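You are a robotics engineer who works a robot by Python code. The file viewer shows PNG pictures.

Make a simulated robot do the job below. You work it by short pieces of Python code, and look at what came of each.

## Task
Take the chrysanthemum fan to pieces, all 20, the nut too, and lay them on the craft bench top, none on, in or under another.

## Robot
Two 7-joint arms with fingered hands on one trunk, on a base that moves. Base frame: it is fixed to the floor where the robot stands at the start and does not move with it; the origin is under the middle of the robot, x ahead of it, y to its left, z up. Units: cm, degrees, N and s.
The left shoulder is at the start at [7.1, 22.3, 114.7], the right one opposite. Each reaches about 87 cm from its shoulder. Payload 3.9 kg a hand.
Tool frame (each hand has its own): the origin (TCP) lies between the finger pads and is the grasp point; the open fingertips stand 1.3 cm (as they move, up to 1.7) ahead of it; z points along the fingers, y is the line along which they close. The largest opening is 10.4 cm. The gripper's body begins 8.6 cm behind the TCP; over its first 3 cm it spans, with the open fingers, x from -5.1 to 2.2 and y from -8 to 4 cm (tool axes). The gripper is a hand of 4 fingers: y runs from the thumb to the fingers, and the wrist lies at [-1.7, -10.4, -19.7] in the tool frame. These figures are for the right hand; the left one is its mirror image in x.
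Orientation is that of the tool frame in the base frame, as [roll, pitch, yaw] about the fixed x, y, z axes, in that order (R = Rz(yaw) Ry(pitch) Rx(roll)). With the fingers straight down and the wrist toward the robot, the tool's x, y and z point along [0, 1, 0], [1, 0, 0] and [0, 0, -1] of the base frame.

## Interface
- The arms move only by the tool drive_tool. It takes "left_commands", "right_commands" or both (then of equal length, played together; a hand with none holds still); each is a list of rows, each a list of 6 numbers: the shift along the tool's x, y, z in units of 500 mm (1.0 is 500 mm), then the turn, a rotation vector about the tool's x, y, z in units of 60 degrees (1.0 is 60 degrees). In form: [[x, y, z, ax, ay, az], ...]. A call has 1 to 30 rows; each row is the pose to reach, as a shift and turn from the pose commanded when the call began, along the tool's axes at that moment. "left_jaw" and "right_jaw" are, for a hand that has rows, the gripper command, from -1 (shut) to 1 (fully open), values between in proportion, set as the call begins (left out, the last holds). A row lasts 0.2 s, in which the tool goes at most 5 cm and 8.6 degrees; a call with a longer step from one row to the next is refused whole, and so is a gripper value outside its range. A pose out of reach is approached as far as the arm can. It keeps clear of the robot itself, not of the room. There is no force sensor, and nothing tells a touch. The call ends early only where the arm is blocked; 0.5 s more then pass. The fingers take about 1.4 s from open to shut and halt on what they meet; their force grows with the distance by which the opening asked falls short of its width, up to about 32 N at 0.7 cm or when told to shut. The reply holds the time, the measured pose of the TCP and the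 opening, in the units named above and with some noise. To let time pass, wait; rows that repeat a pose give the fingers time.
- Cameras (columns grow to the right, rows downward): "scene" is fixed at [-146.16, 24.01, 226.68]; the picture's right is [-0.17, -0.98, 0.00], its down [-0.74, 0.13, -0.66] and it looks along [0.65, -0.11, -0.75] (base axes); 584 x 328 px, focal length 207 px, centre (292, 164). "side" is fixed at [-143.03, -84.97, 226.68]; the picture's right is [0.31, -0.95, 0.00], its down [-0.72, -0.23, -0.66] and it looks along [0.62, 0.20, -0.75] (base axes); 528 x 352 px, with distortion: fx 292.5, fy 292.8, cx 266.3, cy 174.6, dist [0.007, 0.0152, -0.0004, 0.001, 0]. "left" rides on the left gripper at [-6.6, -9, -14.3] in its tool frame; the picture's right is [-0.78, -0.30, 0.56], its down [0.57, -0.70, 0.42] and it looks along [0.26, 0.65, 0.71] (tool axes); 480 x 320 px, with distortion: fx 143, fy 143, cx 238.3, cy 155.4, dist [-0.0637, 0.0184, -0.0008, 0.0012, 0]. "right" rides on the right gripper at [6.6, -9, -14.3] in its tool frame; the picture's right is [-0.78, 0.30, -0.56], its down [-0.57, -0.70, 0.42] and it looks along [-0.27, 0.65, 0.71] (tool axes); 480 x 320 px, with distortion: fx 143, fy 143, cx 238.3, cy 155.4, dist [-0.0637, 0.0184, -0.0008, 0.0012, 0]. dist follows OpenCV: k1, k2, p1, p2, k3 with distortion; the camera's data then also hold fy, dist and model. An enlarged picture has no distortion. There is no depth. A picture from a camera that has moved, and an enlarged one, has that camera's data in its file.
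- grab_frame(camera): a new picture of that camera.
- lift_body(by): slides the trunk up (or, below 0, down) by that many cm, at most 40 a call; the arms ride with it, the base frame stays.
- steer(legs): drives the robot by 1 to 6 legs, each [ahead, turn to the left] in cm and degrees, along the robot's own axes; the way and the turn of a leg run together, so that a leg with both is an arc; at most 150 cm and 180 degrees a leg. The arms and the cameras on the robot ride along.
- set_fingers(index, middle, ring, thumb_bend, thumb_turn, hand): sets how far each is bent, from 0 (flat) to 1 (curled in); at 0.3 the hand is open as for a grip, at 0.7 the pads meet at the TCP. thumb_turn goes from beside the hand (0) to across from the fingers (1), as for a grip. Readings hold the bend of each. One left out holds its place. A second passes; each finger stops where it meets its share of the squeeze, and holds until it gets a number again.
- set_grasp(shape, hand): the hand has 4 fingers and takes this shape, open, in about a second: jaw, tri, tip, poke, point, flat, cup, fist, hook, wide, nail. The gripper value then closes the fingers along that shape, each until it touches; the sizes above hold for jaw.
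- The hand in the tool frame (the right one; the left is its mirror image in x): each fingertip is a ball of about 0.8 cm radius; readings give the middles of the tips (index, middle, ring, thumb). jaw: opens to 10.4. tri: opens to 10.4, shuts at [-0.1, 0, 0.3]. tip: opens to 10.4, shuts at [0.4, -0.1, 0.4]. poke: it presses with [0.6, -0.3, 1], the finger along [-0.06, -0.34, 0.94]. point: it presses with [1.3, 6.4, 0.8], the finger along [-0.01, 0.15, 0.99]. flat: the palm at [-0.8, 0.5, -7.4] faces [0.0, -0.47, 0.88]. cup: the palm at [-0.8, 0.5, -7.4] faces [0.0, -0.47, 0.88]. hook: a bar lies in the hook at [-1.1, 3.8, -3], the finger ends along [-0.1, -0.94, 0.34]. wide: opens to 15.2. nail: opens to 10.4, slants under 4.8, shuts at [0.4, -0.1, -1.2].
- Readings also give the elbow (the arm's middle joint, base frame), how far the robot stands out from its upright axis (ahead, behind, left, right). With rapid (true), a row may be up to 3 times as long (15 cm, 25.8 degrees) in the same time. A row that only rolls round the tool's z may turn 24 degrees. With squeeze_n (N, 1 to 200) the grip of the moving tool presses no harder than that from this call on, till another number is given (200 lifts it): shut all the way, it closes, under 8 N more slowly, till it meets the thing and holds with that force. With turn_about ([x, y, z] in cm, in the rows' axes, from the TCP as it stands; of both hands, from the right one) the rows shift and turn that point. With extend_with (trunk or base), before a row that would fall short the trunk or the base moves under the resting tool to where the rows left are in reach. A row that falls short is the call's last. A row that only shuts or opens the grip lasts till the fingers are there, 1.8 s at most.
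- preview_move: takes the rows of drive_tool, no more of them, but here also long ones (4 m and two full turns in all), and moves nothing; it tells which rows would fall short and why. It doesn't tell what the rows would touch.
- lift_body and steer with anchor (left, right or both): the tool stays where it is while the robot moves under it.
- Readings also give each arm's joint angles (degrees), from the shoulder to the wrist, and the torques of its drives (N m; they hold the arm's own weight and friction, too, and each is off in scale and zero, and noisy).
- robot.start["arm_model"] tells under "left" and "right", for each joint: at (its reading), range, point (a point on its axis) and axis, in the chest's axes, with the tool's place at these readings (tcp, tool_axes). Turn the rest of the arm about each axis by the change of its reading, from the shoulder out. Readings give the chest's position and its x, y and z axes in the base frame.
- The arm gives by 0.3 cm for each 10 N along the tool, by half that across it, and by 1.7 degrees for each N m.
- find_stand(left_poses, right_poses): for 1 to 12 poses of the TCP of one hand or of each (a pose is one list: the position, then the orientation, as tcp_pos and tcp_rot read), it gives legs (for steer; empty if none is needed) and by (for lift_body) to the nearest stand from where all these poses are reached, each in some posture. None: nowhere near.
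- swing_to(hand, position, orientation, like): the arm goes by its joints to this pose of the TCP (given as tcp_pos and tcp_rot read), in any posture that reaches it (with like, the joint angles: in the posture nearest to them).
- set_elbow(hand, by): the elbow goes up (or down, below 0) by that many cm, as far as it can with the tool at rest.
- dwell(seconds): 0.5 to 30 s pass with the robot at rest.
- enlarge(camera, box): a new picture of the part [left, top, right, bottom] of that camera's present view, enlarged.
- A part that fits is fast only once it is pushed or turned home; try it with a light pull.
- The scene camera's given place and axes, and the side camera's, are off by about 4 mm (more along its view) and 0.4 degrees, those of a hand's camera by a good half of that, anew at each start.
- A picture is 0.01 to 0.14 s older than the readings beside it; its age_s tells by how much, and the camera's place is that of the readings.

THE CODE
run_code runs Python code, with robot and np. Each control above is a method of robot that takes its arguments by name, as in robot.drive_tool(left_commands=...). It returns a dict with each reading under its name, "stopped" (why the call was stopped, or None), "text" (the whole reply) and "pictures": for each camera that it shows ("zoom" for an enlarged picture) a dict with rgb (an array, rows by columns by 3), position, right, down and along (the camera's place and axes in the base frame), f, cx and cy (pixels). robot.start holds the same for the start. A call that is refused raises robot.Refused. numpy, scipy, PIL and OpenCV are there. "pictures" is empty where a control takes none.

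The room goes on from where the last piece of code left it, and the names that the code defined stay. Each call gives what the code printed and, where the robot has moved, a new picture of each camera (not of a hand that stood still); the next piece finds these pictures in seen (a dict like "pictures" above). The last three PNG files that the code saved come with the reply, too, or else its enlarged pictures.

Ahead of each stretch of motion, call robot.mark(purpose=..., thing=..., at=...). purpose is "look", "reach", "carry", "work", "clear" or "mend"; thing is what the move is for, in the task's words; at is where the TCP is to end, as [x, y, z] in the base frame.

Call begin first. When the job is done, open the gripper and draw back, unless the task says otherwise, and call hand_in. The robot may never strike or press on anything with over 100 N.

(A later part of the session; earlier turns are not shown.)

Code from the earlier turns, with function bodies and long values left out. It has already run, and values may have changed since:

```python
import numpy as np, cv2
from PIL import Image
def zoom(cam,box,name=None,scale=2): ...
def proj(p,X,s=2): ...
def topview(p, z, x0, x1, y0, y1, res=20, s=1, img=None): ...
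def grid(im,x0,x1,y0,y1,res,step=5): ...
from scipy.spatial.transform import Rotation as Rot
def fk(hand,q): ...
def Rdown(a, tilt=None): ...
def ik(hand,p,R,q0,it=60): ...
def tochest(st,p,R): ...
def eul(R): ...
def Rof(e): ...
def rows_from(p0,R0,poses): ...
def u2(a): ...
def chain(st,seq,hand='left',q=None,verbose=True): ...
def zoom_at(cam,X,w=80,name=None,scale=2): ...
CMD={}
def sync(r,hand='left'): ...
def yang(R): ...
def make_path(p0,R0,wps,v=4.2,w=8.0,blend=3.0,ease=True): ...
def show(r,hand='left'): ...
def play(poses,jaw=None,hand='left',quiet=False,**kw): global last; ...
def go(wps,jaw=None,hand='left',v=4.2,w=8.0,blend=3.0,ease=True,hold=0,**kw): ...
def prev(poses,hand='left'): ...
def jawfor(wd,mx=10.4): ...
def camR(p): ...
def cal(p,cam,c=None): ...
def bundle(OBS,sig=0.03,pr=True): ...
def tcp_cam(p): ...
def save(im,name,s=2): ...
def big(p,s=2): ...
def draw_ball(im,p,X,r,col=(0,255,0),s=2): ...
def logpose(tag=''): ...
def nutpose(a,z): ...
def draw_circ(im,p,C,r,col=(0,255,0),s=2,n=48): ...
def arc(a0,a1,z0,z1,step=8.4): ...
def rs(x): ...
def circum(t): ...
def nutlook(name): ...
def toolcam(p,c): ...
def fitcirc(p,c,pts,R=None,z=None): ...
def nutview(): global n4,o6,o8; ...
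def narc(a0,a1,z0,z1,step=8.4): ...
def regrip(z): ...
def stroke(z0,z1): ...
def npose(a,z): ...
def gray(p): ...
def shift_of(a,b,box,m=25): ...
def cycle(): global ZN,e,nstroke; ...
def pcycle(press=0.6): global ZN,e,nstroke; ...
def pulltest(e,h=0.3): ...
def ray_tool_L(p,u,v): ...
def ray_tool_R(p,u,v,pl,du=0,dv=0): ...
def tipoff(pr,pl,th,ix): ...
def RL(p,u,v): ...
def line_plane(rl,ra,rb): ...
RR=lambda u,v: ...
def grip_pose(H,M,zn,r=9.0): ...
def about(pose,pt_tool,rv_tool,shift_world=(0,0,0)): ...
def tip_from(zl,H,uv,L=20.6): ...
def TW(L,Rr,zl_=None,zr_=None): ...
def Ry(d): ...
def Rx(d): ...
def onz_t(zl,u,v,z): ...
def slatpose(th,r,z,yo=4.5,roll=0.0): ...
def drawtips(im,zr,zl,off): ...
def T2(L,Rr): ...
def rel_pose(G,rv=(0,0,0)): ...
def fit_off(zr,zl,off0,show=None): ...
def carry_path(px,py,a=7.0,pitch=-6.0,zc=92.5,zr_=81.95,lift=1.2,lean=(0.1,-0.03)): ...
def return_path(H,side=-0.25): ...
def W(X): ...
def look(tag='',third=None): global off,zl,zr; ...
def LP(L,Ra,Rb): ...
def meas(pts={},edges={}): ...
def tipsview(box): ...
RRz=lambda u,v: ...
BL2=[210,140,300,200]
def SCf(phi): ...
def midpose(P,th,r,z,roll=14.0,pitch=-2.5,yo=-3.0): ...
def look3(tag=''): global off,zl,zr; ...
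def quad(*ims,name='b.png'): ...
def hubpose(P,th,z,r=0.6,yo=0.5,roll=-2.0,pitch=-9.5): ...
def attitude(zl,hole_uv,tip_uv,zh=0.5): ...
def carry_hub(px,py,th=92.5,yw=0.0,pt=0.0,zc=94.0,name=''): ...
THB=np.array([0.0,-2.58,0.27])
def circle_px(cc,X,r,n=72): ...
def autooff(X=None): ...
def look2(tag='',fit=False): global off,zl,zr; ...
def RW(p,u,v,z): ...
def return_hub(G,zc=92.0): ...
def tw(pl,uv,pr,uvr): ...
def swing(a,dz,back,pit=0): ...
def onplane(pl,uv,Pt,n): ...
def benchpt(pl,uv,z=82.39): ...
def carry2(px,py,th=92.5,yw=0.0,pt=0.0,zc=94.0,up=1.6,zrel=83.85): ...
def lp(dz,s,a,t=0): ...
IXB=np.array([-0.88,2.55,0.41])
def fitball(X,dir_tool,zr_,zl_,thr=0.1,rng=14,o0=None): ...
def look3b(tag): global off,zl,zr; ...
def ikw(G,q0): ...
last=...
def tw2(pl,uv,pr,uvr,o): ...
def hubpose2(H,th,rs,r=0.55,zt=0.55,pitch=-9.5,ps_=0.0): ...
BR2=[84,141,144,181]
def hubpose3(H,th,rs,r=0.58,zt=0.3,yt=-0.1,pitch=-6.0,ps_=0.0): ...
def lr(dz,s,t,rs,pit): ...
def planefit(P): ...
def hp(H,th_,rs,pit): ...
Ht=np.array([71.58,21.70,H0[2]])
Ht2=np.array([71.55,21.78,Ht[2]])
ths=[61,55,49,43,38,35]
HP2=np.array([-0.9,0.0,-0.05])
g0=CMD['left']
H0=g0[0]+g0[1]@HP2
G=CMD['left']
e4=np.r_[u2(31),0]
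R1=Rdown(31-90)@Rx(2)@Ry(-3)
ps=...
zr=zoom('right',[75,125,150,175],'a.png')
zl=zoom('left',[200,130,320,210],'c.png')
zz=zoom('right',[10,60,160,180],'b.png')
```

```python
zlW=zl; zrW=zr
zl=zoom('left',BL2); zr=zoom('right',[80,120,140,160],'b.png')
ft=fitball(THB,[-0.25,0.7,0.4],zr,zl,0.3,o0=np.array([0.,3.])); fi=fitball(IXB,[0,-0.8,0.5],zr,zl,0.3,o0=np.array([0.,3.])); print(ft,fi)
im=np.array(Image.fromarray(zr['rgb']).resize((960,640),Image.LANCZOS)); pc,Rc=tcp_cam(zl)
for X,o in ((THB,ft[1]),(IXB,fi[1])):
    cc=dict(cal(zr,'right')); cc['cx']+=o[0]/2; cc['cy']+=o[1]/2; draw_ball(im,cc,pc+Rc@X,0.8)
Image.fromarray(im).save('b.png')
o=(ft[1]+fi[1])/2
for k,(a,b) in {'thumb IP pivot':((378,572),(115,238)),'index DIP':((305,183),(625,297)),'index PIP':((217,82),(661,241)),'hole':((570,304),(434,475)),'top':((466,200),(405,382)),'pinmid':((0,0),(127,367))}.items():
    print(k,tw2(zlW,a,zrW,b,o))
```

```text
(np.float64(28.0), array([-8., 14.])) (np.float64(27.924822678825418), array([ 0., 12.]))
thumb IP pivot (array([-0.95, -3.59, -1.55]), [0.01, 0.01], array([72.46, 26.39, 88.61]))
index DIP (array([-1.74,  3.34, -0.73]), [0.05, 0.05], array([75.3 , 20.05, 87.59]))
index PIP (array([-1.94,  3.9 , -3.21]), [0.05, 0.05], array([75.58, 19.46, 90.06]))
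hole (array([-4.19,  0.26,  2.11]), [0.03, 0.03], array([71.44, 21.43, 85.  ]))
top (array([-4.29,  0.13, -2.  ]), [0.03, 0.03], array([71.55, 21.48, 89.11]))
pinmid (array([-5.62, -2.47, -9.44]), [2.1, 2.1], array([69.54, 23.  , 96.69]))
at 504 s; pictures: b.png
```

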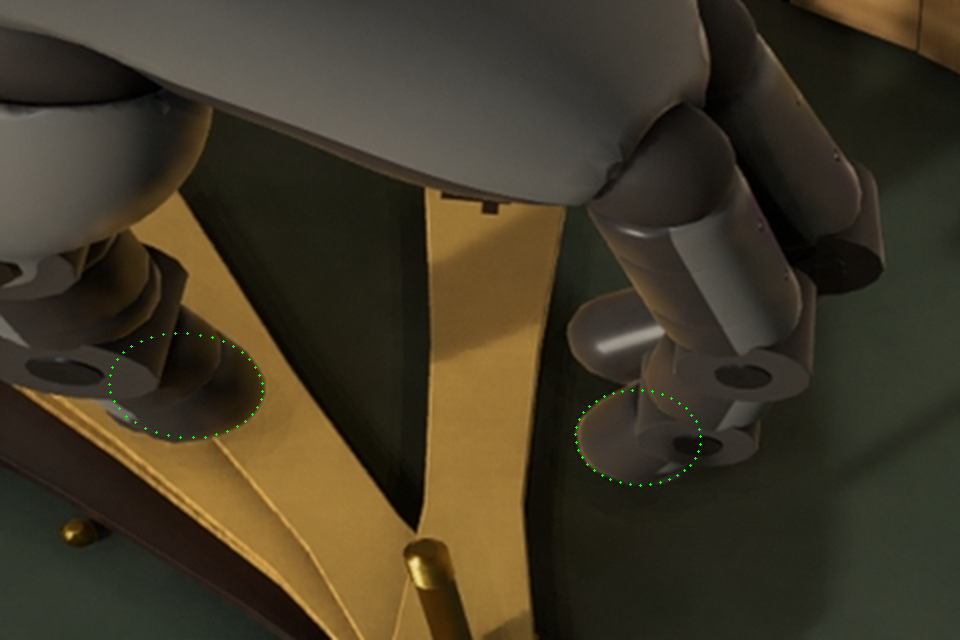

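```python
o=np.array([-4.,13.]); off=o*1.0
def RWo(p,uv,z,o):
    k=p['f']/1030.1
    oo,d=ray_tool_R(p,*uv,zl,o[0]*k,o[1]*k); P,R=CMD['left']; oo=P+R@oo; d=R@d; return oo+d*(z-oo[2])/d[2]
def LWo(p,uv,z):
    oo,d=ray_tool_L(p,*uv); P,R=CMD['left']; oo=P+R@oo; d=R@d; return oo+d*(z-oo[2])/d[2]
Hh=np.array([71.44,21.43,85.0])
def loc(X,th_=32): d=X-Hh; return np.round([d[:2]@u2(th_),d[:2]@u2(th_-90),X[2]],2)
for nm,pts,z in (('4L',[(428,190),(430,330),(425,480),(418,535)],85.0),('4R',[(565,210),(540,370),(525,490),(530,630)],85.0),('3R',[(180,190),(290,370),(418,535)],84.75)):
    print(nm,[loc(RWo(zr,uv,z,o)) for uv in pts])
for nm,pts,z in (('4L',[(296,490),(400,430),(470,400),(600,343)],85.0),('4R',[(245,438),(400,361),(520,285)],85.0),('3R',[(395,510),(465,408)],84.75)):
    print('left',nm,[loc(LWo(zlW,uv,z)) for uv in pts])
print('tip4',loc(RWo(zz,(620,203),85.25,o)))
zl2=zoom('left',[140,170,260,250],'c.png')
```

```text
4L [array([ 9.11, -0.11, 85.  ]), array([ 6.3 , -0.17, 85.  ]), array([ 3.44, -0.31, 85.  ]), array([ 2.43, -0.42, 85.  ])]
4R [array([ 8.78,  1.66, 85.  ]), array([ 5.51,  1.19, 85.  ]), array([ 3.19,  0.91, 85.  ]), array([ 0.59,  0.87, 85.  ])]
3R [array([ 9.12, -3.12, 84.75]), array([ 5.69, -1.89, 84.75]), array([ 2.55, -0.45, 84.75])]
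left 4L [array([ 5.7 , -0.25, 85.  ]), array([ 3.53, -0.33, 85.  ]), array([ 2.21, -0.54, 85.  ]), array([-0.1 , -0.89, 85.  ])]
left 4R [array([ 6.3 ,  1.18, 85.  ]), array([ 3.01,  0.79, 85.  ]), array([ 0.53,  0.78, 85.  ])]
left 3R [array([ 4.26, -1.4 , 84.75]), array([ 2.4 , -0.49, 84.75])]
tip4 [20.76  1.69 85.25]
at 504 s; pictures: c.png
```

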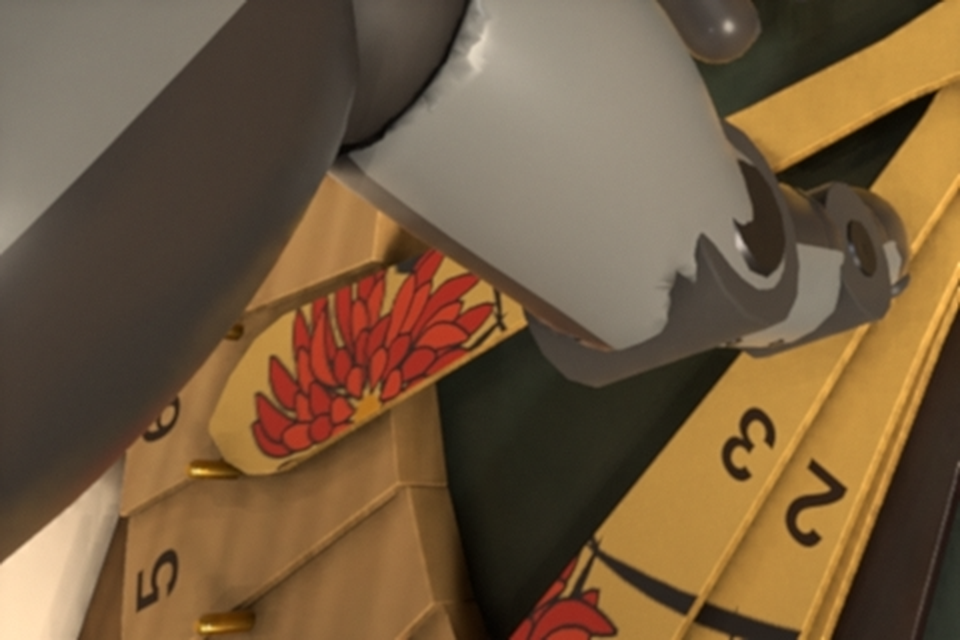

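```python
th=27.0; e=np.r_[u2(th),0]; ey=np.r_[u2(th-90),0]
S=Hh+e*7.6+[0,0,0.05]
R=Rdown(th-90-1.5)@Ry(-2.3)@Rx(-2)
Gs=(S-R@np.array([0,0,0.25]),R)
p0,R0=CMD['left']
robot.mark(purpose='reach',thing='slat 4',at=[float(v) for v in Gs[0]])
go([(Gs[0]+[0,0,1.3]-e*0.5,R,1.6),(Gs[0]+[0,0,0.6],R,0.6)],jaw=jawfor(2.7),blend=0.5,hold=1)
logpose('l')
zr=zoom('right',[84,104,144,144],'a.png'); zl=zoom('left',BL2,'c.png'); zz=zoom('right',[60,90,170,175],'b.png')
```

```text
t 505.4 stop None pos [78.32, 24.91, 86.03] rot [178.1, 2.4, 25.6] w 2.68 tips [[-0.96, 2.1, 0.4], [1.1, 2.14, 0.45], [2.99, -0.67, -5.41], [-0.06, -2.17, 0.26]] q [32.9, 66.9, -43.1, 100.9, 88.5, -47.9, -24.4] cz 120.64
l cmd [78.22 24.89 85.9 ] read-cmd [0.1  0.02 0.13] cam-cmd [0.22 0.12 0.22] rot [0.14 0.2  0.13]
at 505 s; pictures: scene, left, side, a.png, c.png, b.png
```

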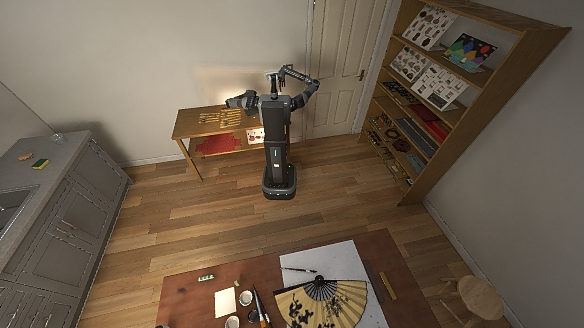

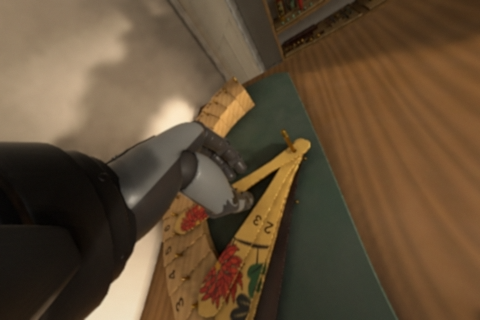

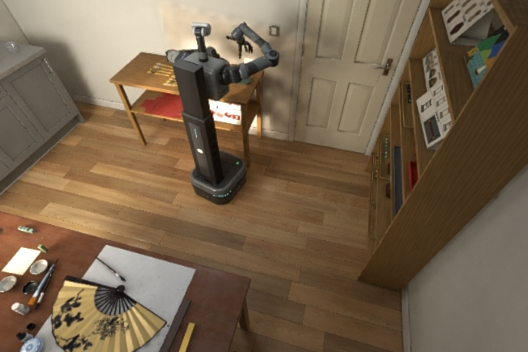

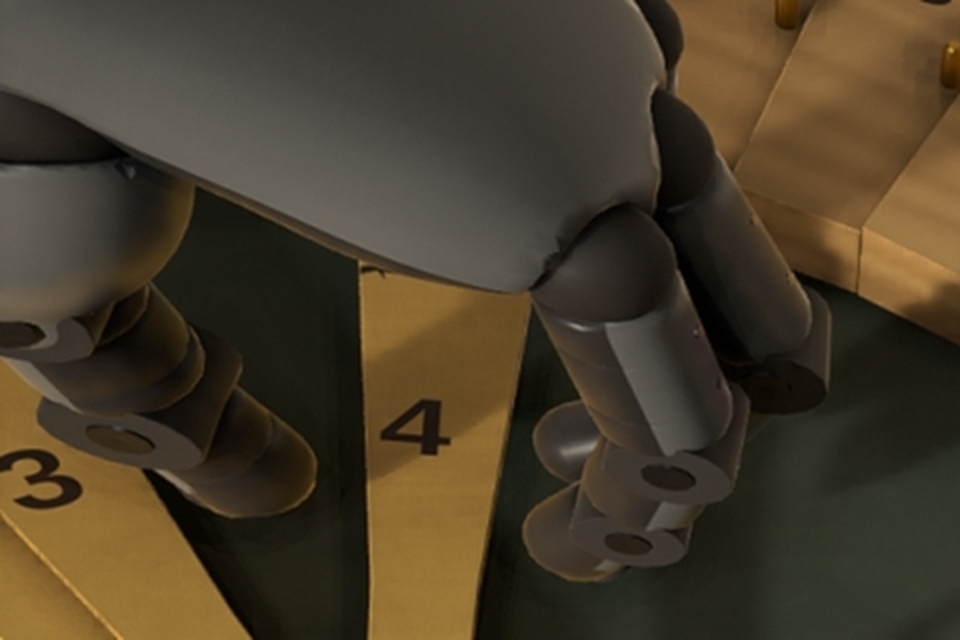

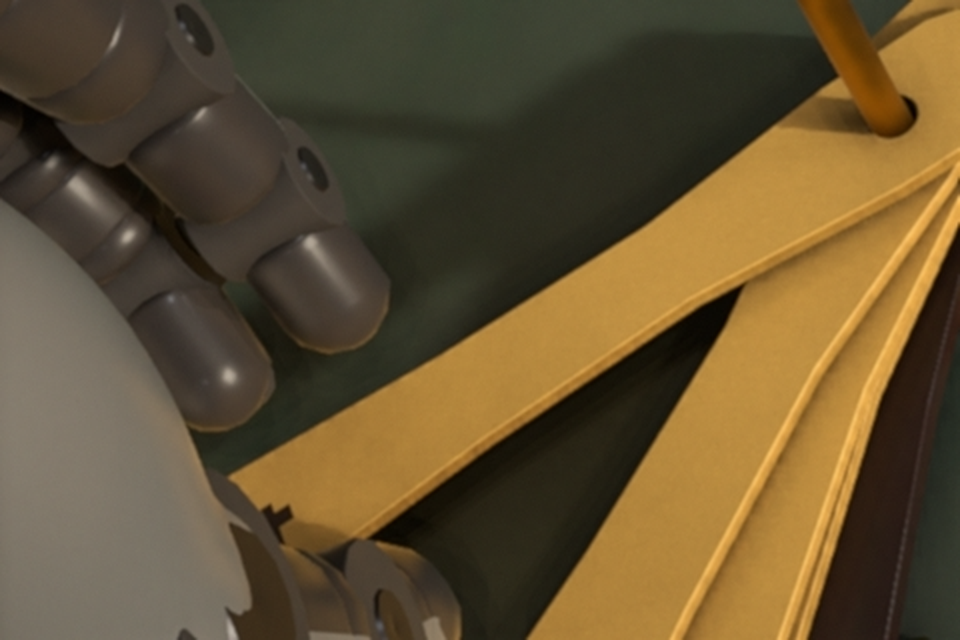

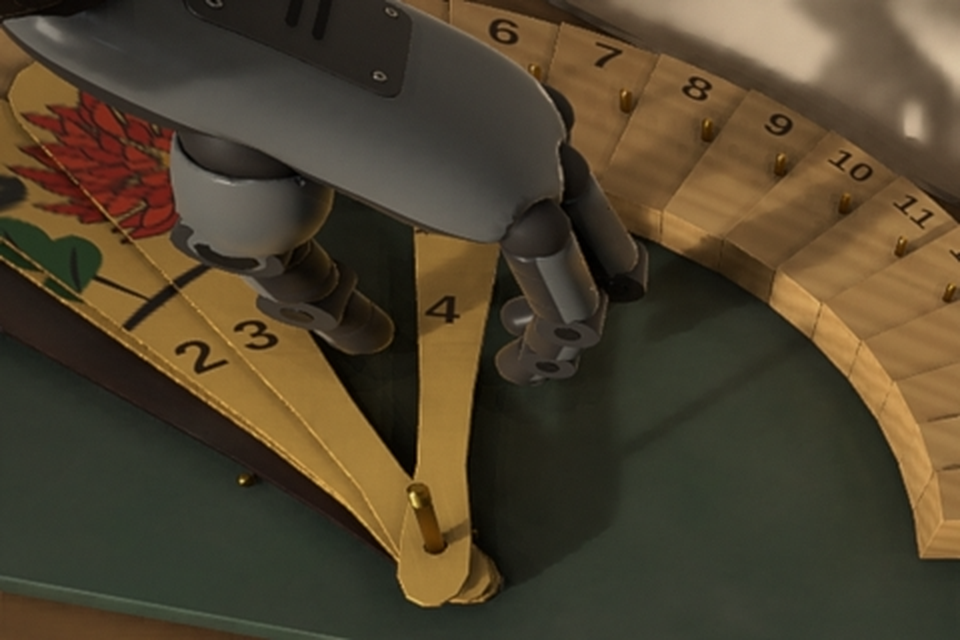

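```python
TH3=np.array([0,-2.14,0.28]); IX3=np.array([-0.88,2.12,0.42])
ft=fitball(TH3,[-0.25,0.7,0.4],zr,zl,0.3,o0=np.array([-4.,10.])); fi=fitball(IX3,[0,-0.8,0.5],zr,zl,0.3,o0=np.array([-4.,10.])); print(ft,fi)
im=np.array(Image.fromarray(zr['rgb']).resize((960,640),Image.LANCZOS)); pc,Rc=tcp_cam(zl)
for X,o in ((TH3,ft[1]),(IX3,fi[1])):
    cc=dict(cal(zr,'right')); cc['cx']+=o[0]/2; cc['cy']+=o[1]/2; draw_ball(im,cc,pc+Rc@X,0.8)
Image.fromarray(im).save('b.png')
off=(ft[1]+fi[1])/2
for of in (ft[1],fi[1]):
    off=of
    meas({'4 foot':((286,511),(431,455))},{'L1':((362,527),(367,480),(370,600)),'L2':((480,440),(367,480),(370,600)),'R1':((235,473),(510,420),(475,630)),'R2':((400,377),(510,420),(475,630))})
    print('hole',tw2(zl,(893,117),zz,(433,545),of),'L3',tw2(zl,(686,301),zz,(415,470),of),'R3',tw2(zl,(643,229),zz,(467,466),of))
    print('pivots',tw2(zl,(310,168),zr,(627,543),of),tw2(zl,(195,30),zr,(669,476),of))
```

```text
(np.float64(27.182984552547214), array([-5., 14.])) (np.float64(28.0), array([-4.,  7.]))
4 foot [ 0.99 -0.06  0.94] [0.06, 0.06] [79.06 25.33 84.92]
L1 [ 0.07 -0.79  1.03] [77.92 25.58 84.84]
L2 [-1.72 -0.61  1.12] [76.38 24.65 84.83]
R1 [1.52 0.89 1.09] [79.95 24.69 84.78]
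R2 [-1.06  0.8   1.21] [77.58 23.66 84.76]
hole (array([-7.6 ,  0.18,  1.33]), [0.05, 0.05], array([71.41, 21.4 , 84.88])) L3 (array([-4.68, -0.45,  1.34]), [0.08, 0.08], array([73.77, 23.22, 84.73])) R3 (array([-4.57,  0.78,  1.38]), [0.04, 0.04], array([74.4 , 22.16, 84.73]))
pivots (array([-1.67,  2.86, -0.75]), [0.08, 0.08], array([77.96, 21.63, 86.82])) (array([-1.86,  3.56, -3.11]), [0.11, 0.11], array([78.14, 21.03, 89.2 ]))
4 foot [ 0.94 -0.06  0.99] [0.0, 0.0] [79.02 25.3  84.87]
L1 [ 0.06 -0.8   1.01] [77.9  25.59 84.86]
L2 [-1.73 -0.62  1.1 ] [76.37 24.65 84.85]
R1 [1.52 0.9  1.09] [79.95 24.68 84.78]
R2 [-1.06  0.8   1.22] [77.58 23.66 84.75]
hole (array([-7.65,  0.19,  1.41]), [0.01, 0.01], array([71.37, 21.36, 84.81])) L3 (array([-4.72, -0.44,  1.42]), [0.13, 0.13], array([73.74, 23.19, 84.66])) R3 (array([-4.61,  0.79,  1.45]), [0.01, 0.01], array([74.37, 22.13, 84.66]))
pivots (array([-1.72,  2.86, -0.7 ]), [0.02, 0.02], array([77.91, 21.61, 86.77])) (array([-1.9 ,  3.56, -3.07]), [0.05, 0.05], array([78.1 , 21.02, 89.17]))
at 505 s; pictures: b.png
```

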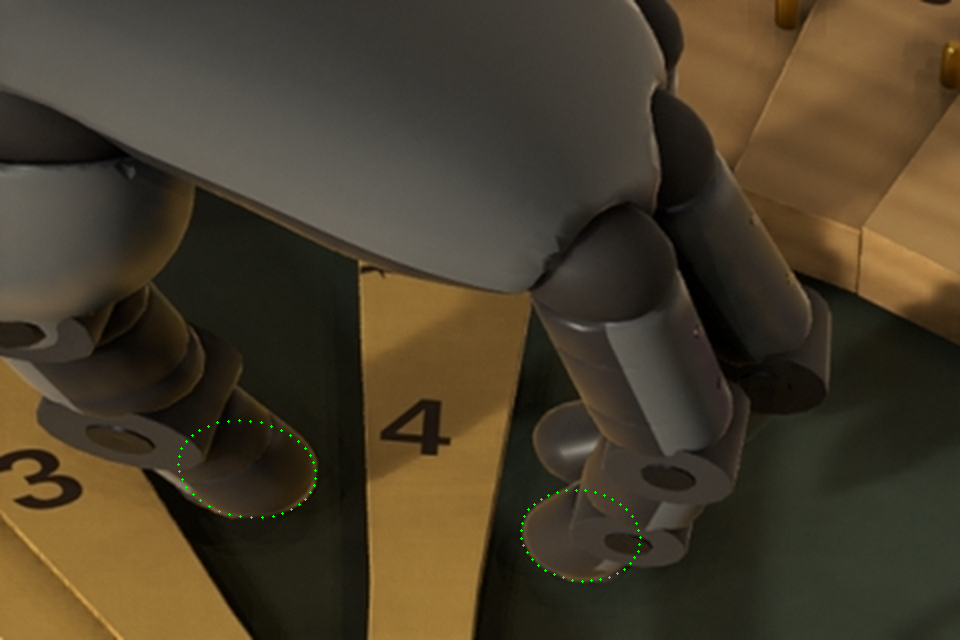

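```python
p0,R0=CMD['left']
R1=R0@Rx(1.0)
G=(p0+R0@np.array([0,0.08,0.83]),R1)
robot.mark(purpose='reach',thing='slat 4',at=[float(v) for v in G[0]])
play([((p0+G[0])/2+R0@[0,0,0.08],R1),G],quiet=True)
logpose('down'); zl0=zoom('left',BL2); zr0=zoom('right',[84,104,144,144])
play([G],jaw=-1,squeeze_n=6)
logpose('closed')
zr=zoom('right',[84,104,144,144],'a.png'); zl=zoom('left',[210,130,315,200],'c.png'); zz=zoom('right',[96,146,132,170],'b.png')
```

```text
down cmd [78.23 24.78 85.07] read-cmd [ 0.06 -0.07  0.1 ] cam-cmd [0.24 0.1  0.07] rot [-0.25  0.17  0.2 ]
t 507.2 stop None pos [78.29, 24.68, 85.14] rot [178.9, 2.5, 25.6] w 0.99 tips [[-0.72, 0.8, 0.37], [1.09, 1.32, 0.48], [2.99, -0.67, -5.41], [-0.06, -1.75, 0.32]] q [33.2, 65.6, -44.0, 99.6, 87.5, -48.0, -24.3] cz 120.64
closed cmd [78.23 24.78 85.07] read-cmd [ 0.06 -0.1   0.07] cam-cmd [0.23 0.09 0.04] rot [-0.23  0.15  0.19]
at 507 s; pictures: scene, left, side, a.png, c.png, b.png
```

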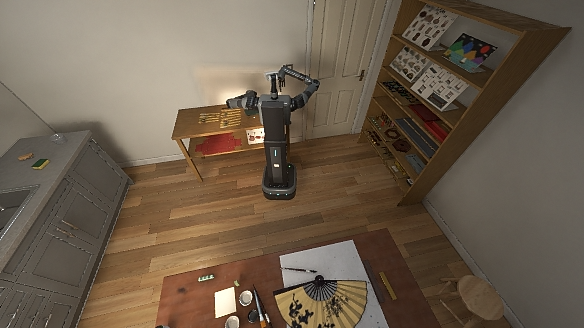

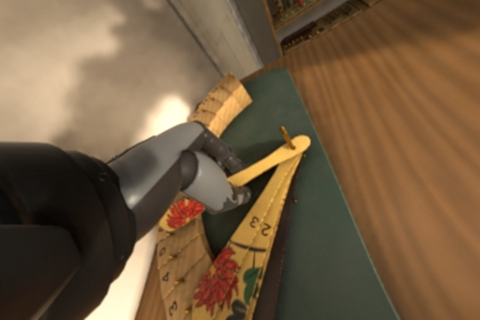

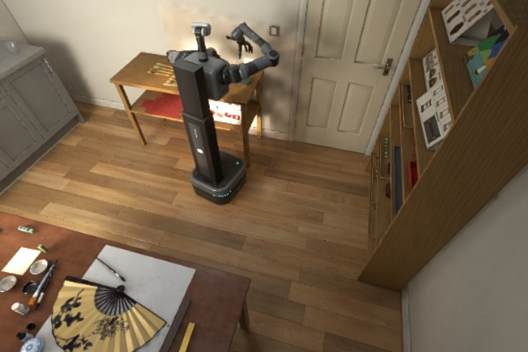

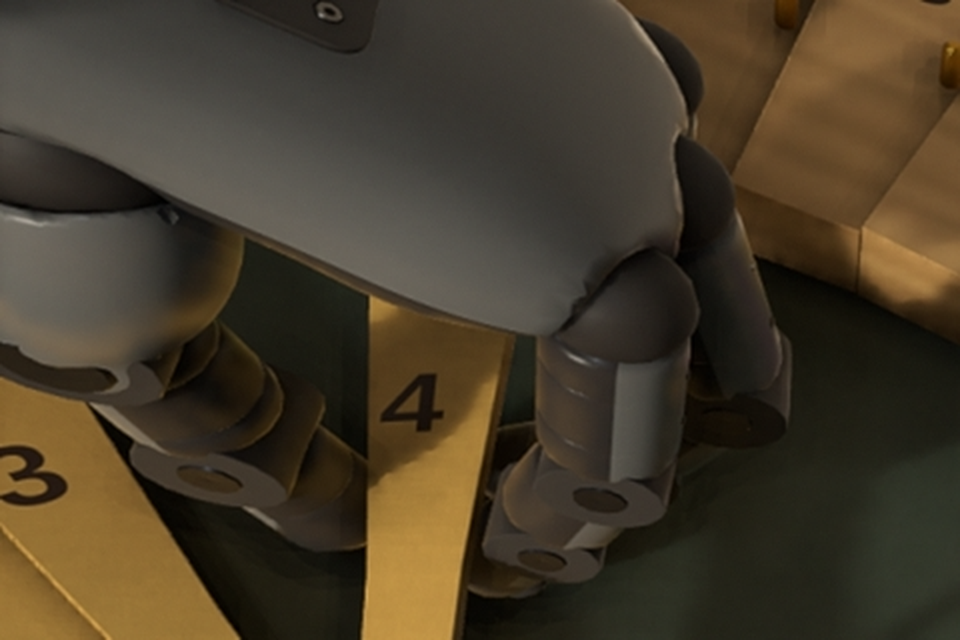

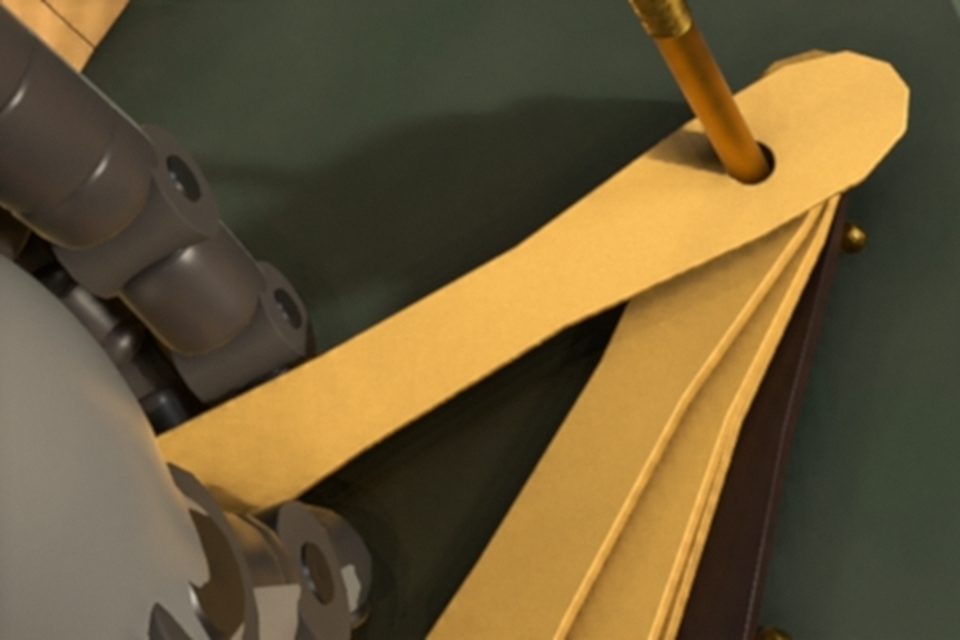

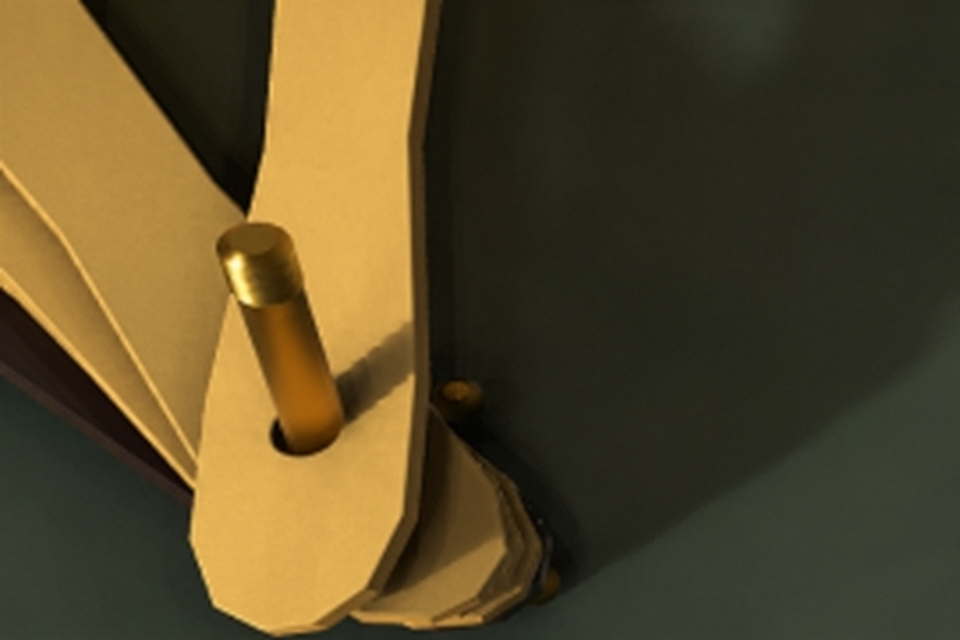

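```python
Image.fromarray(zl0['rgb']).resize((960,640),Image.LANCZOS).save('c.png')
ft=fitball(TH3,[-0.25,0.7,0.4],zr0,zl0,0.3,o0=np.array([-4.,10.])); fi=fitball(IX3,[0,-0.8,0.5],zr0,zl0,0.3,o0=np.array([-4.,10.])); print(ft,fi)
im=np.array(Image.fromarray(zr0['rgb']).resize((960,640),Image.LANCZOS)); pc,Rc=tcp_cam(zl0)
for X,o in ((TH3,ft[1]),(IX3,fi[1])):
    cc=dict(cal(zr0,'right')); cc['cx']+=o[0]/2; cc['cy']+=o[1]/2; draw_ball(im,cc,pc+Rc@X,0.8)
Image.fromarray(im).save('a.png')
```

```text
(np.float64(27.163447578844142), array([-10.,  10.])) (np.float64(28.0), array([-5.,  5.]))
at 507 s; pictures: c.png, a.png
```

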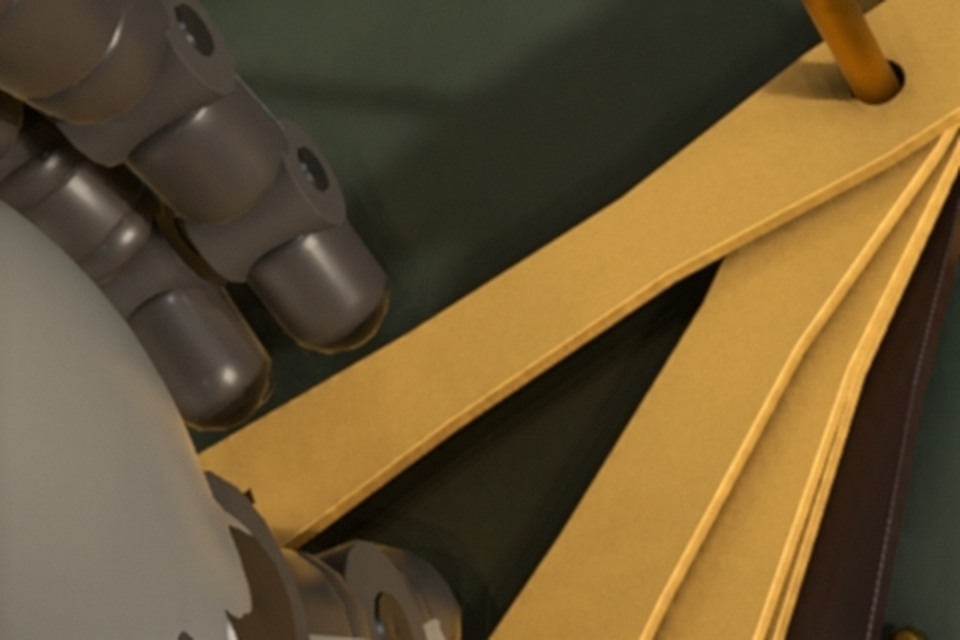

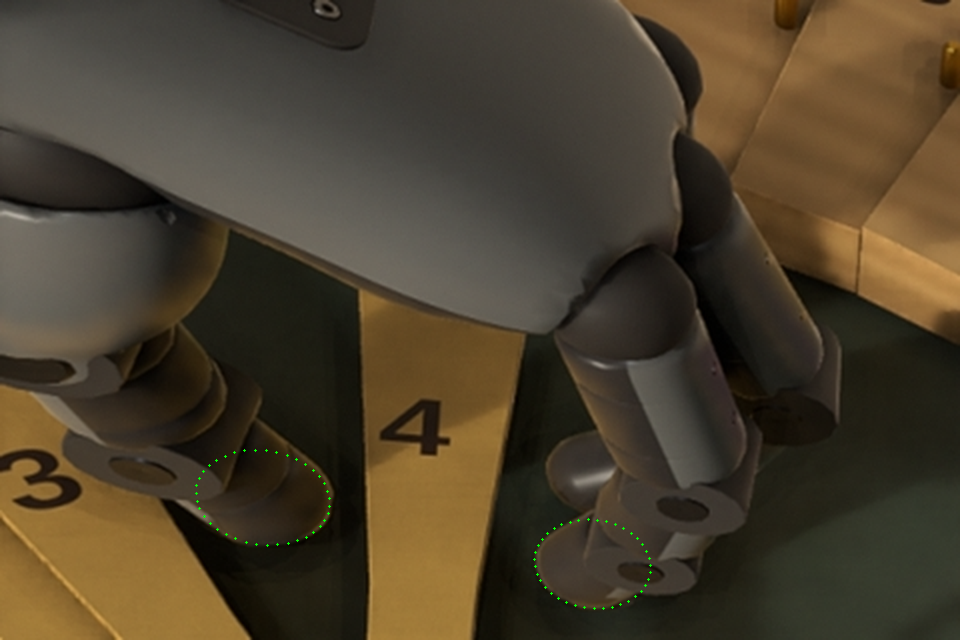

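```python
zlC,zrC=zl,zr
zl,zr=zl0,zr0
for of in (ft[1],fi[1]):
    off=of
    meas({},{'L1':((300,532),(367,480),(370,600)),'L2':((440,427),(367,480),(370,600)),'R1':((203,455),(510,420),(475,630)),'R2':((400,338),(510,420),(475,630))})
zl,zr=zlC,zrC; off=(ft[1]+fi[1])/2
print('closed')
meas({},{'L1':((300,495),(368,450),(362,630)),'L2':((420,415),(368,450),(362,630)),'R1':((165,433),(497,380),(453,630)),'R2':((320,355),(497,380),(453,630))})
print(tw2(zl,(750,162),zz,(305,430),off))
print(last['left_bend'])
```

```text
L1 [ 0.45 -0.88  0.17] [78.26 25.76 84.87]
L2 [-1.63 -0.68  0.25] [76.46 24.68 84.88]
R1 [1.43 0.84 0.26] [79.88 24.63 84.77]
R2 [-1.56  0.73  0.39] [77.13 23.44 84.76]
L1 [ 0.4  -0.94  0.08] [78.19 25.8  84.96]
L2 [-1.66 -0.73  0.16] [76.42 24.72 84.97]
R1 [1.4  0.79 0.19] [79.83 24.66 84.84]
R2 [-1.58  0.69  0.32] [77.1  23.47 84.83]
closed
L1 [-0.58 -0.8  -0.18] [77.37 25.26 85.26]
L2 [-2.51 -0.69 -0.03] [75.67 24.32 85.19]
R1 [ 0.66  0.71 -0.98] [79.16 24.46 86.04]
R2 [-1.77  0.58 -0.62] [76.91 23.52 85.77]
(array([-7.67, -0.07,  0.22]), [0.02, 0.02], array([71.28, 21.54, 85.16]))
[0.69, 0.66, 0.95, 0.64, 1.0]
at 507 s; pictures: none, as the robot has not moved
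```

```python
p0,R0=CMD['left']
R1=R0@Rx(1.0)@Ry(-1.5)
G=(p0+R0@np.array([0,-0.05,-0.3]),R1)
robot.mark(purpose='mend',thing='slat 4',at=[float(v) for v in G[0]])
play([CMD['left'],CMD['left'],G,G],jaw=jawfor(2.7))
logpose('open')
zr=zoom('right',[84,104,144,144]); zl=zoom('left',BL2,'c.png'); zz=zoom('right',[96,146,132,170],'b.png')
def fit2(TH,IX,o0=(-4.,8.)):
    ft=fitball(TH,[-0.25,0.7,0.4],zr,zl,0.3,o0=np.array(o0)); fi=fitball(IX,[0,-0.8,0.5],zr,zl,0.3,o0=np.array(o0)); print(ft,fi)
    im=np.array(Image.fromarray(zr['rgb']).resize((960,640),Image.LANCZOS)); pc,Rc=tcp_cam(zl)
    for X,o in ((TH,ft[1]),(IX,fi[1])):
        cc=dict(cal(zr,'right')); cc['cx']+=o[0]/2; cc['cy']+=o[1]/2; draw_ball(im,cc,pc+Rc@X,0.8)
    Image.fromarray(im).save('a.png'); return ft[1],fi[1]
oT,oI=fit2(TH3,IX3)
```

```text
t 509.2 stop None pos [78.21, 24.76, 85.35] rot [179.8, 3.7, 25.7] w 2.54 tips [[-0.96, 2.01, 0.4], [1.12, 2.07, 0.37], [2.99, -0.67, -5.41], [0.0, -2.23, 0.3]] q [34.1, 65.3, -44.0, 98.9, 88.6, -49.8, -24.2] cz 120.64
open cmd [78.22 24.83 85.37] read-cmd [-0.01 -0.07 -0.02] cam-cmd [0.09 0.14 0.08] rot [-0.12 -0.16  0.34]
(np.float64(26.661190240566683), array([10., 13.])) (np.float64(28.0), array([10.,  7.]))
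at 509 s; pictures: scene, left, side, c.png, b.png, a.png
```

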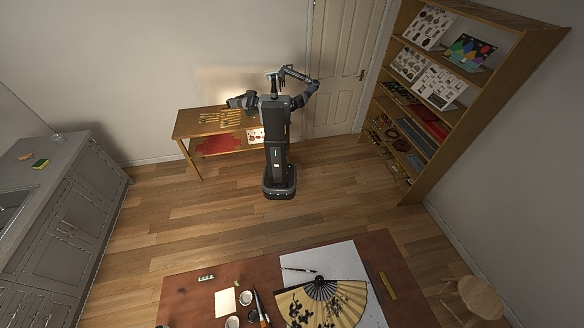

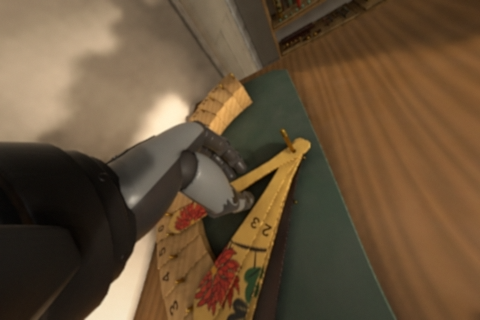

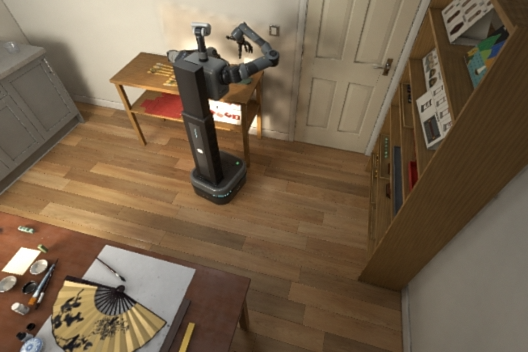

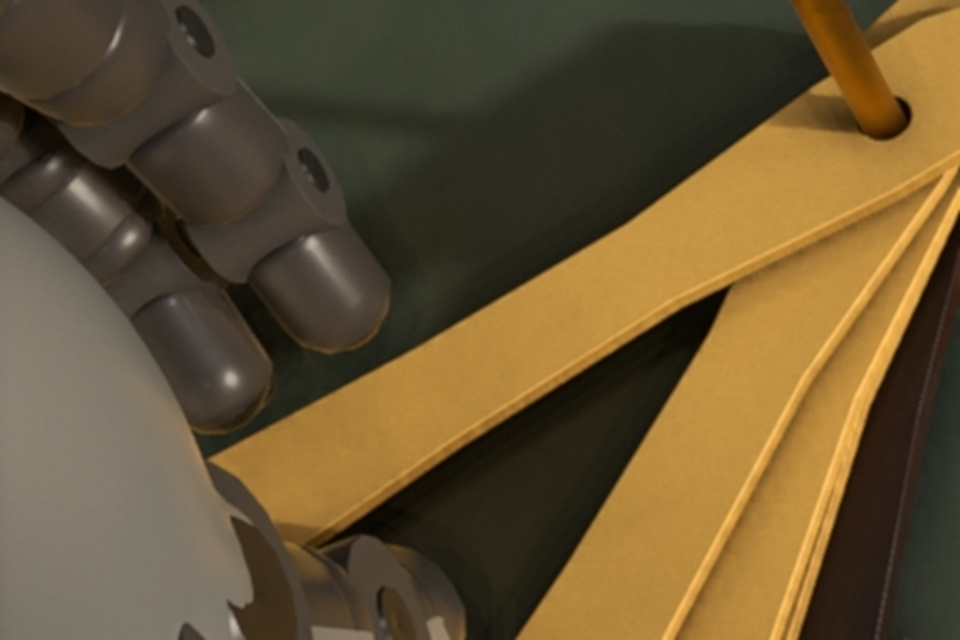

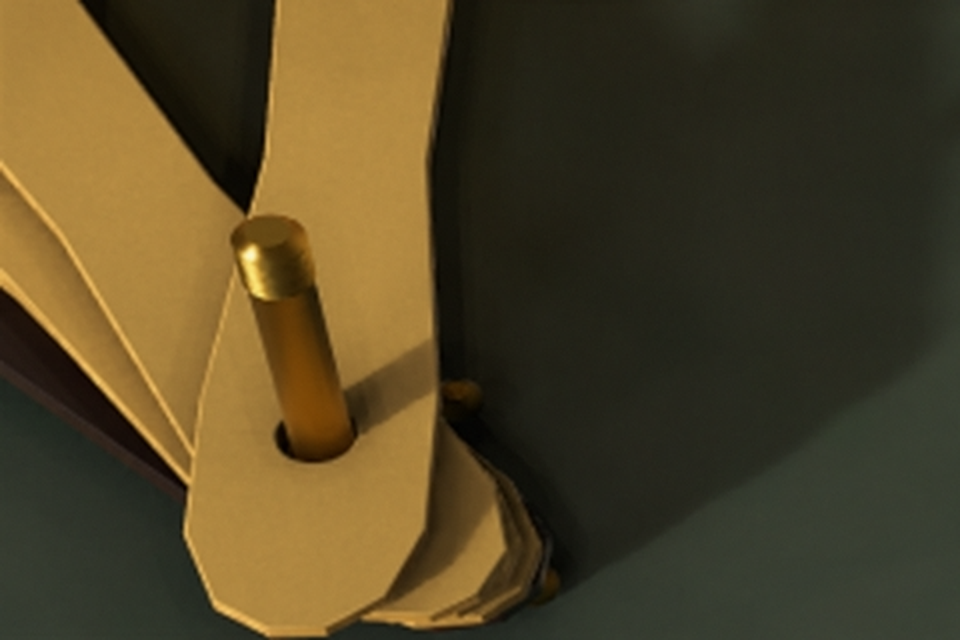

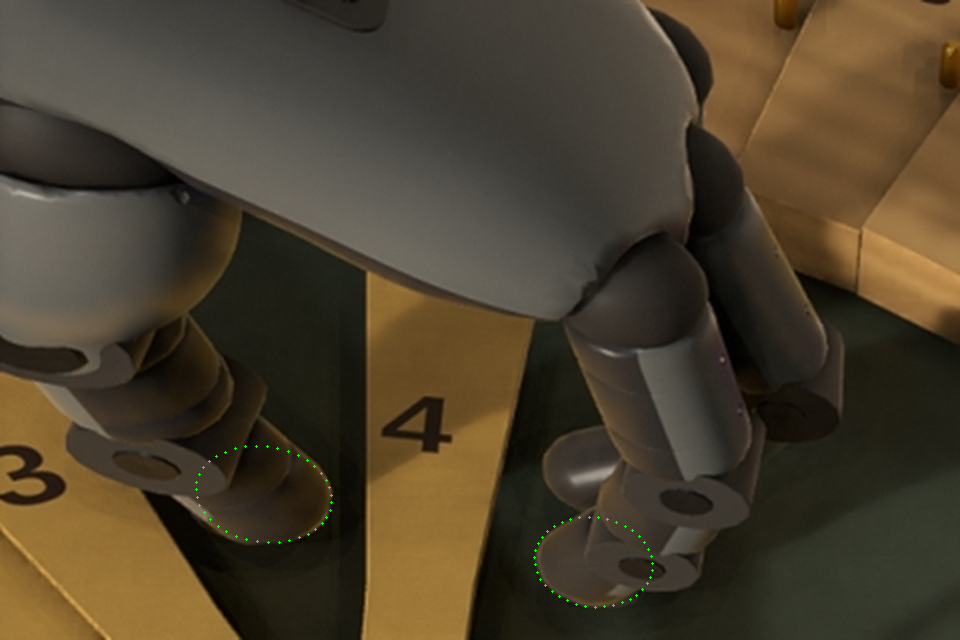

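```python
for of in (oT,oI):
    off=of
    meas({},{'L1':((320,532),(367,450),(365,610)),'L2':((440,445),(367,450),(365,610)),'R1':((213,457),(515,400),(471,630)),'R2':((400,353),(515,400),(471,630))})
    print(tw2(zl,(887,119),zz,(316,435),off))
```

```text
L1 [ 0.28 -0.93  0.33] [78.05 25.79 85.02]
L2 [-1.49 -0.79  0.39] [76.52 24.9  85.08]
R1 [1.34 0.77 0.32] [79.74 24.71 84.96]
R2 [-1.44  0.63  0.5 ] [77.17 23.63 84.97]
(array([-7.5 , -0.09,  0.81]), [0.07, 0.07], array([71.38, 21.67, 85.06]))
L1 [ 0.28 -0.93  0.34] [78.05 25.78 85.01]
L2 [-1.49 -0.79  0.39] [76.52 24.9  85.08]
R1 [1.35 0.78 0.34] [79.75 24.7  84.94]
R2 [-1.44  0.64  0.52] [77.17 23.62 84.95]
(array([-7.53, -0.07,  0.89]), [0.03, 0.03], array([71.36, 21.64, 84.98]))
at 509 s; pictures: none, as the robot has not moved
```

```python
p0,R0=CMD['left']
G=(p0+R0@np.array([0,0,-0.11]),R0)
robot.mark(purpose='reach',thing='slat 4',at=[float(v) for v in G[0]])
play([G],quiet=True)
zl0=zoom('left',BL2); zr0=zoom('right',[84,104,144,144])
play([G],jaw=-1,squeeze_n=6)
logpose('closed')
zr=zoom('right',[84,104,144,144],'a.png'); zl=zoom('left',[210,130,315,200],'c.png'); zz=zoom('right',[96,146,132,170],'b.png')
```

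```text
t 510.8 stop None pos [78.3, 24.81, 85.46] rot [179.8, 3.7, 25.7] w 1.15 tips [[-0.86, 1.4, 0.38], [1.12, 1.5, 0.47], [2.99, -0.62, -5.9], [-0.03, -1.51, 0.25]] q [34.2, 65.4, -44.0, 98.9, 88.7, -49.9, -24.1] cz 120.64
closed cmd [78.23 24.84 85.48] read-cmd [ 0.07 -0.03 -0.02] cam-cmd [ 0.09  0.13 -0.02] rot [-0.17 -0.12  0.35]
at 511 s; pictures: scene, left, side, a.png, c.png, b.png
```

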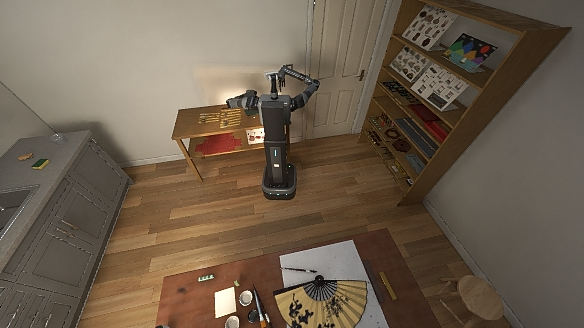

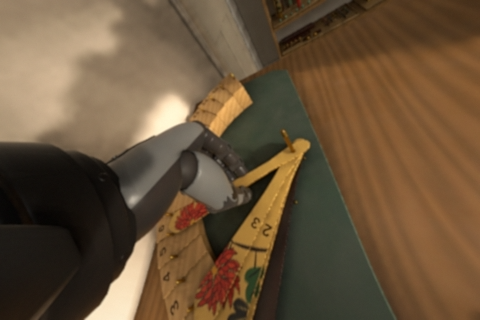

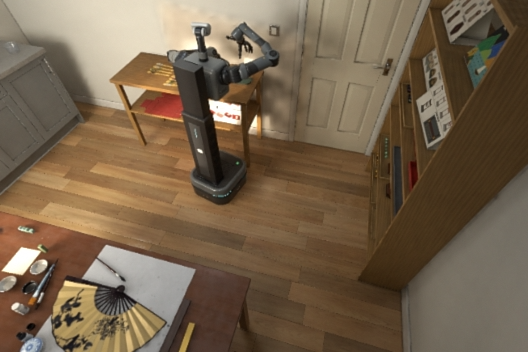

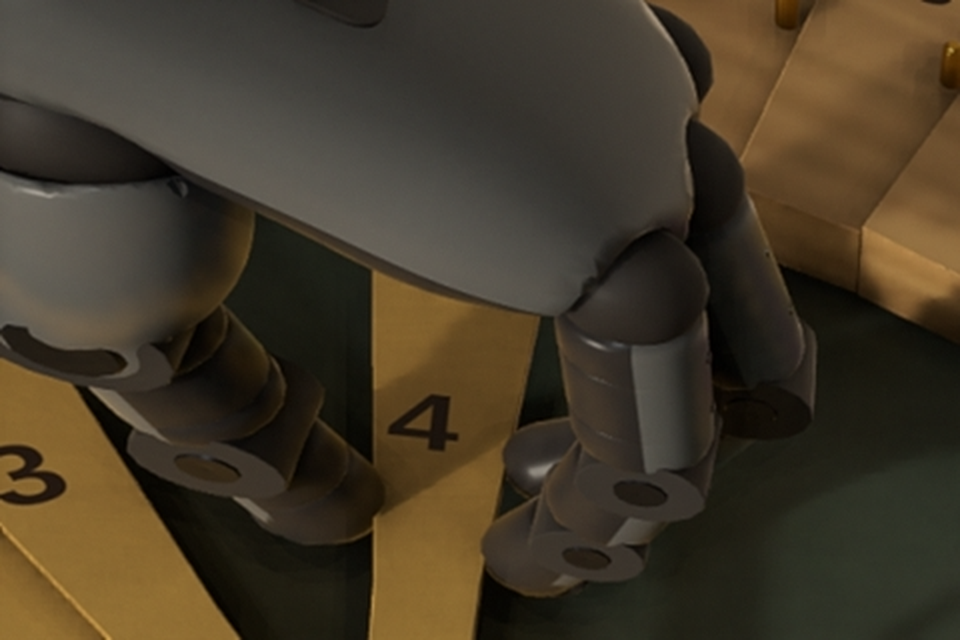

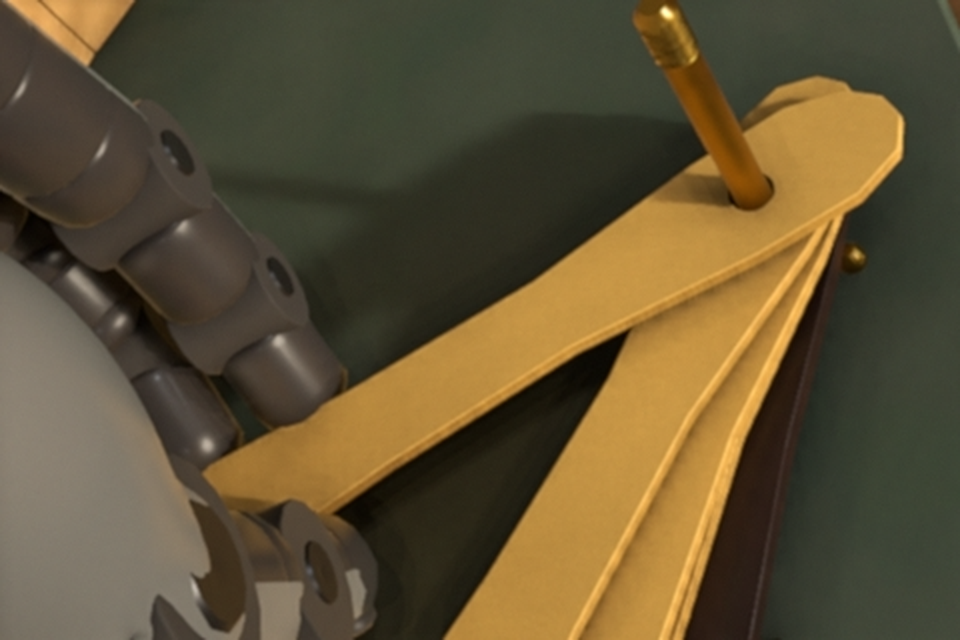

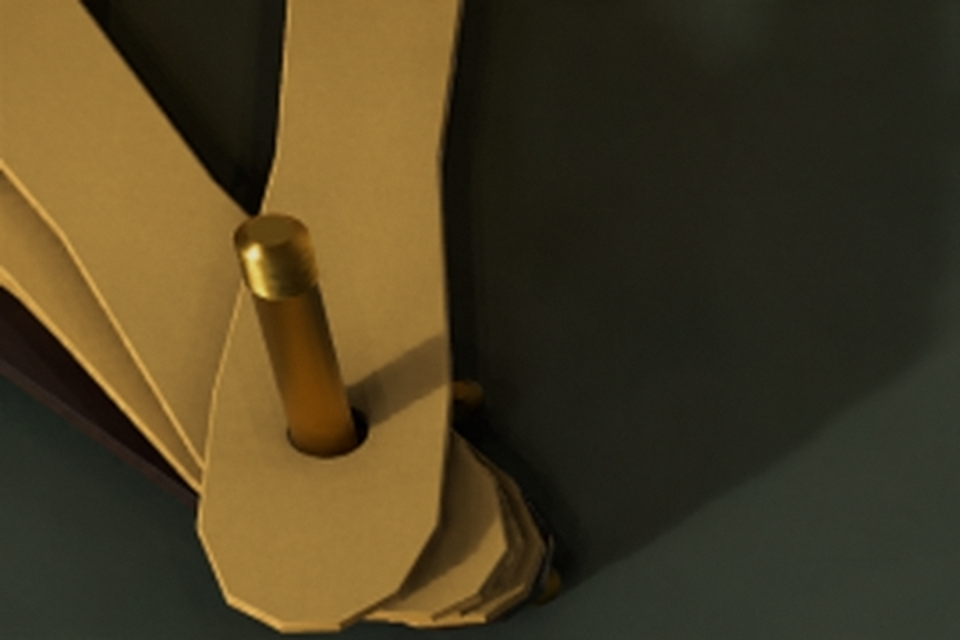

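```python
g0=CMD['left']
def lq(dz,s,t,pit=0,yaw=0):
    Hw=g0[0]+g0[1]@np.array([-7.52,0,0.9])
    R=Rot.from_rotvec([0,0,np.radians(yaw)]).as_matrix()@g0[1]@Ry(pit)
    return (Hw+e*s+ey*t+[0,0,dz]-R@np.array([-7.52,0,0.9]),R)
ps=[lq(0.3,0,-0.07),lq(0.8,0.01,-0.1),lq(1.3,0.02,-0.1),lq(1.5,0.03,-0.1)]
robot.mark(purpose='carry',thing='slat 4',at=[float(v) for v in ps[-1][0]])
play(ps)
logpose('l')
zr=zoom('right',[84,98,144,138],'a.png'); zl=zoom('left',[210,130,315,200],'c.png'); zz=zoom('right',[96,146,132,170],'b.png')
```

```text
t 511.9 stop None pos [78.19, 25.0, 87.07] rot [179.8, 3.7, 25.7] w 1.14 tips [[-0.86, 1.4, 0.38], [1.12, 1.5, 0.47], [2.98, -0.47, -6.51], [-0.03, -1.51, 0.25]] q [34.4, 66.9, -42.8, 100.5, 89.6, -51.0, -23.3] cz 120.64
l cmd [78.21 24.94 86.98] read-cmd [-0.02  0.06  0.09] cam-cmd [0.09 0.09 0.11] rot [-0.2  -0.21  0.24]
at 512 s; pictures: scene, left, side, a.png, c.png, b.png
```

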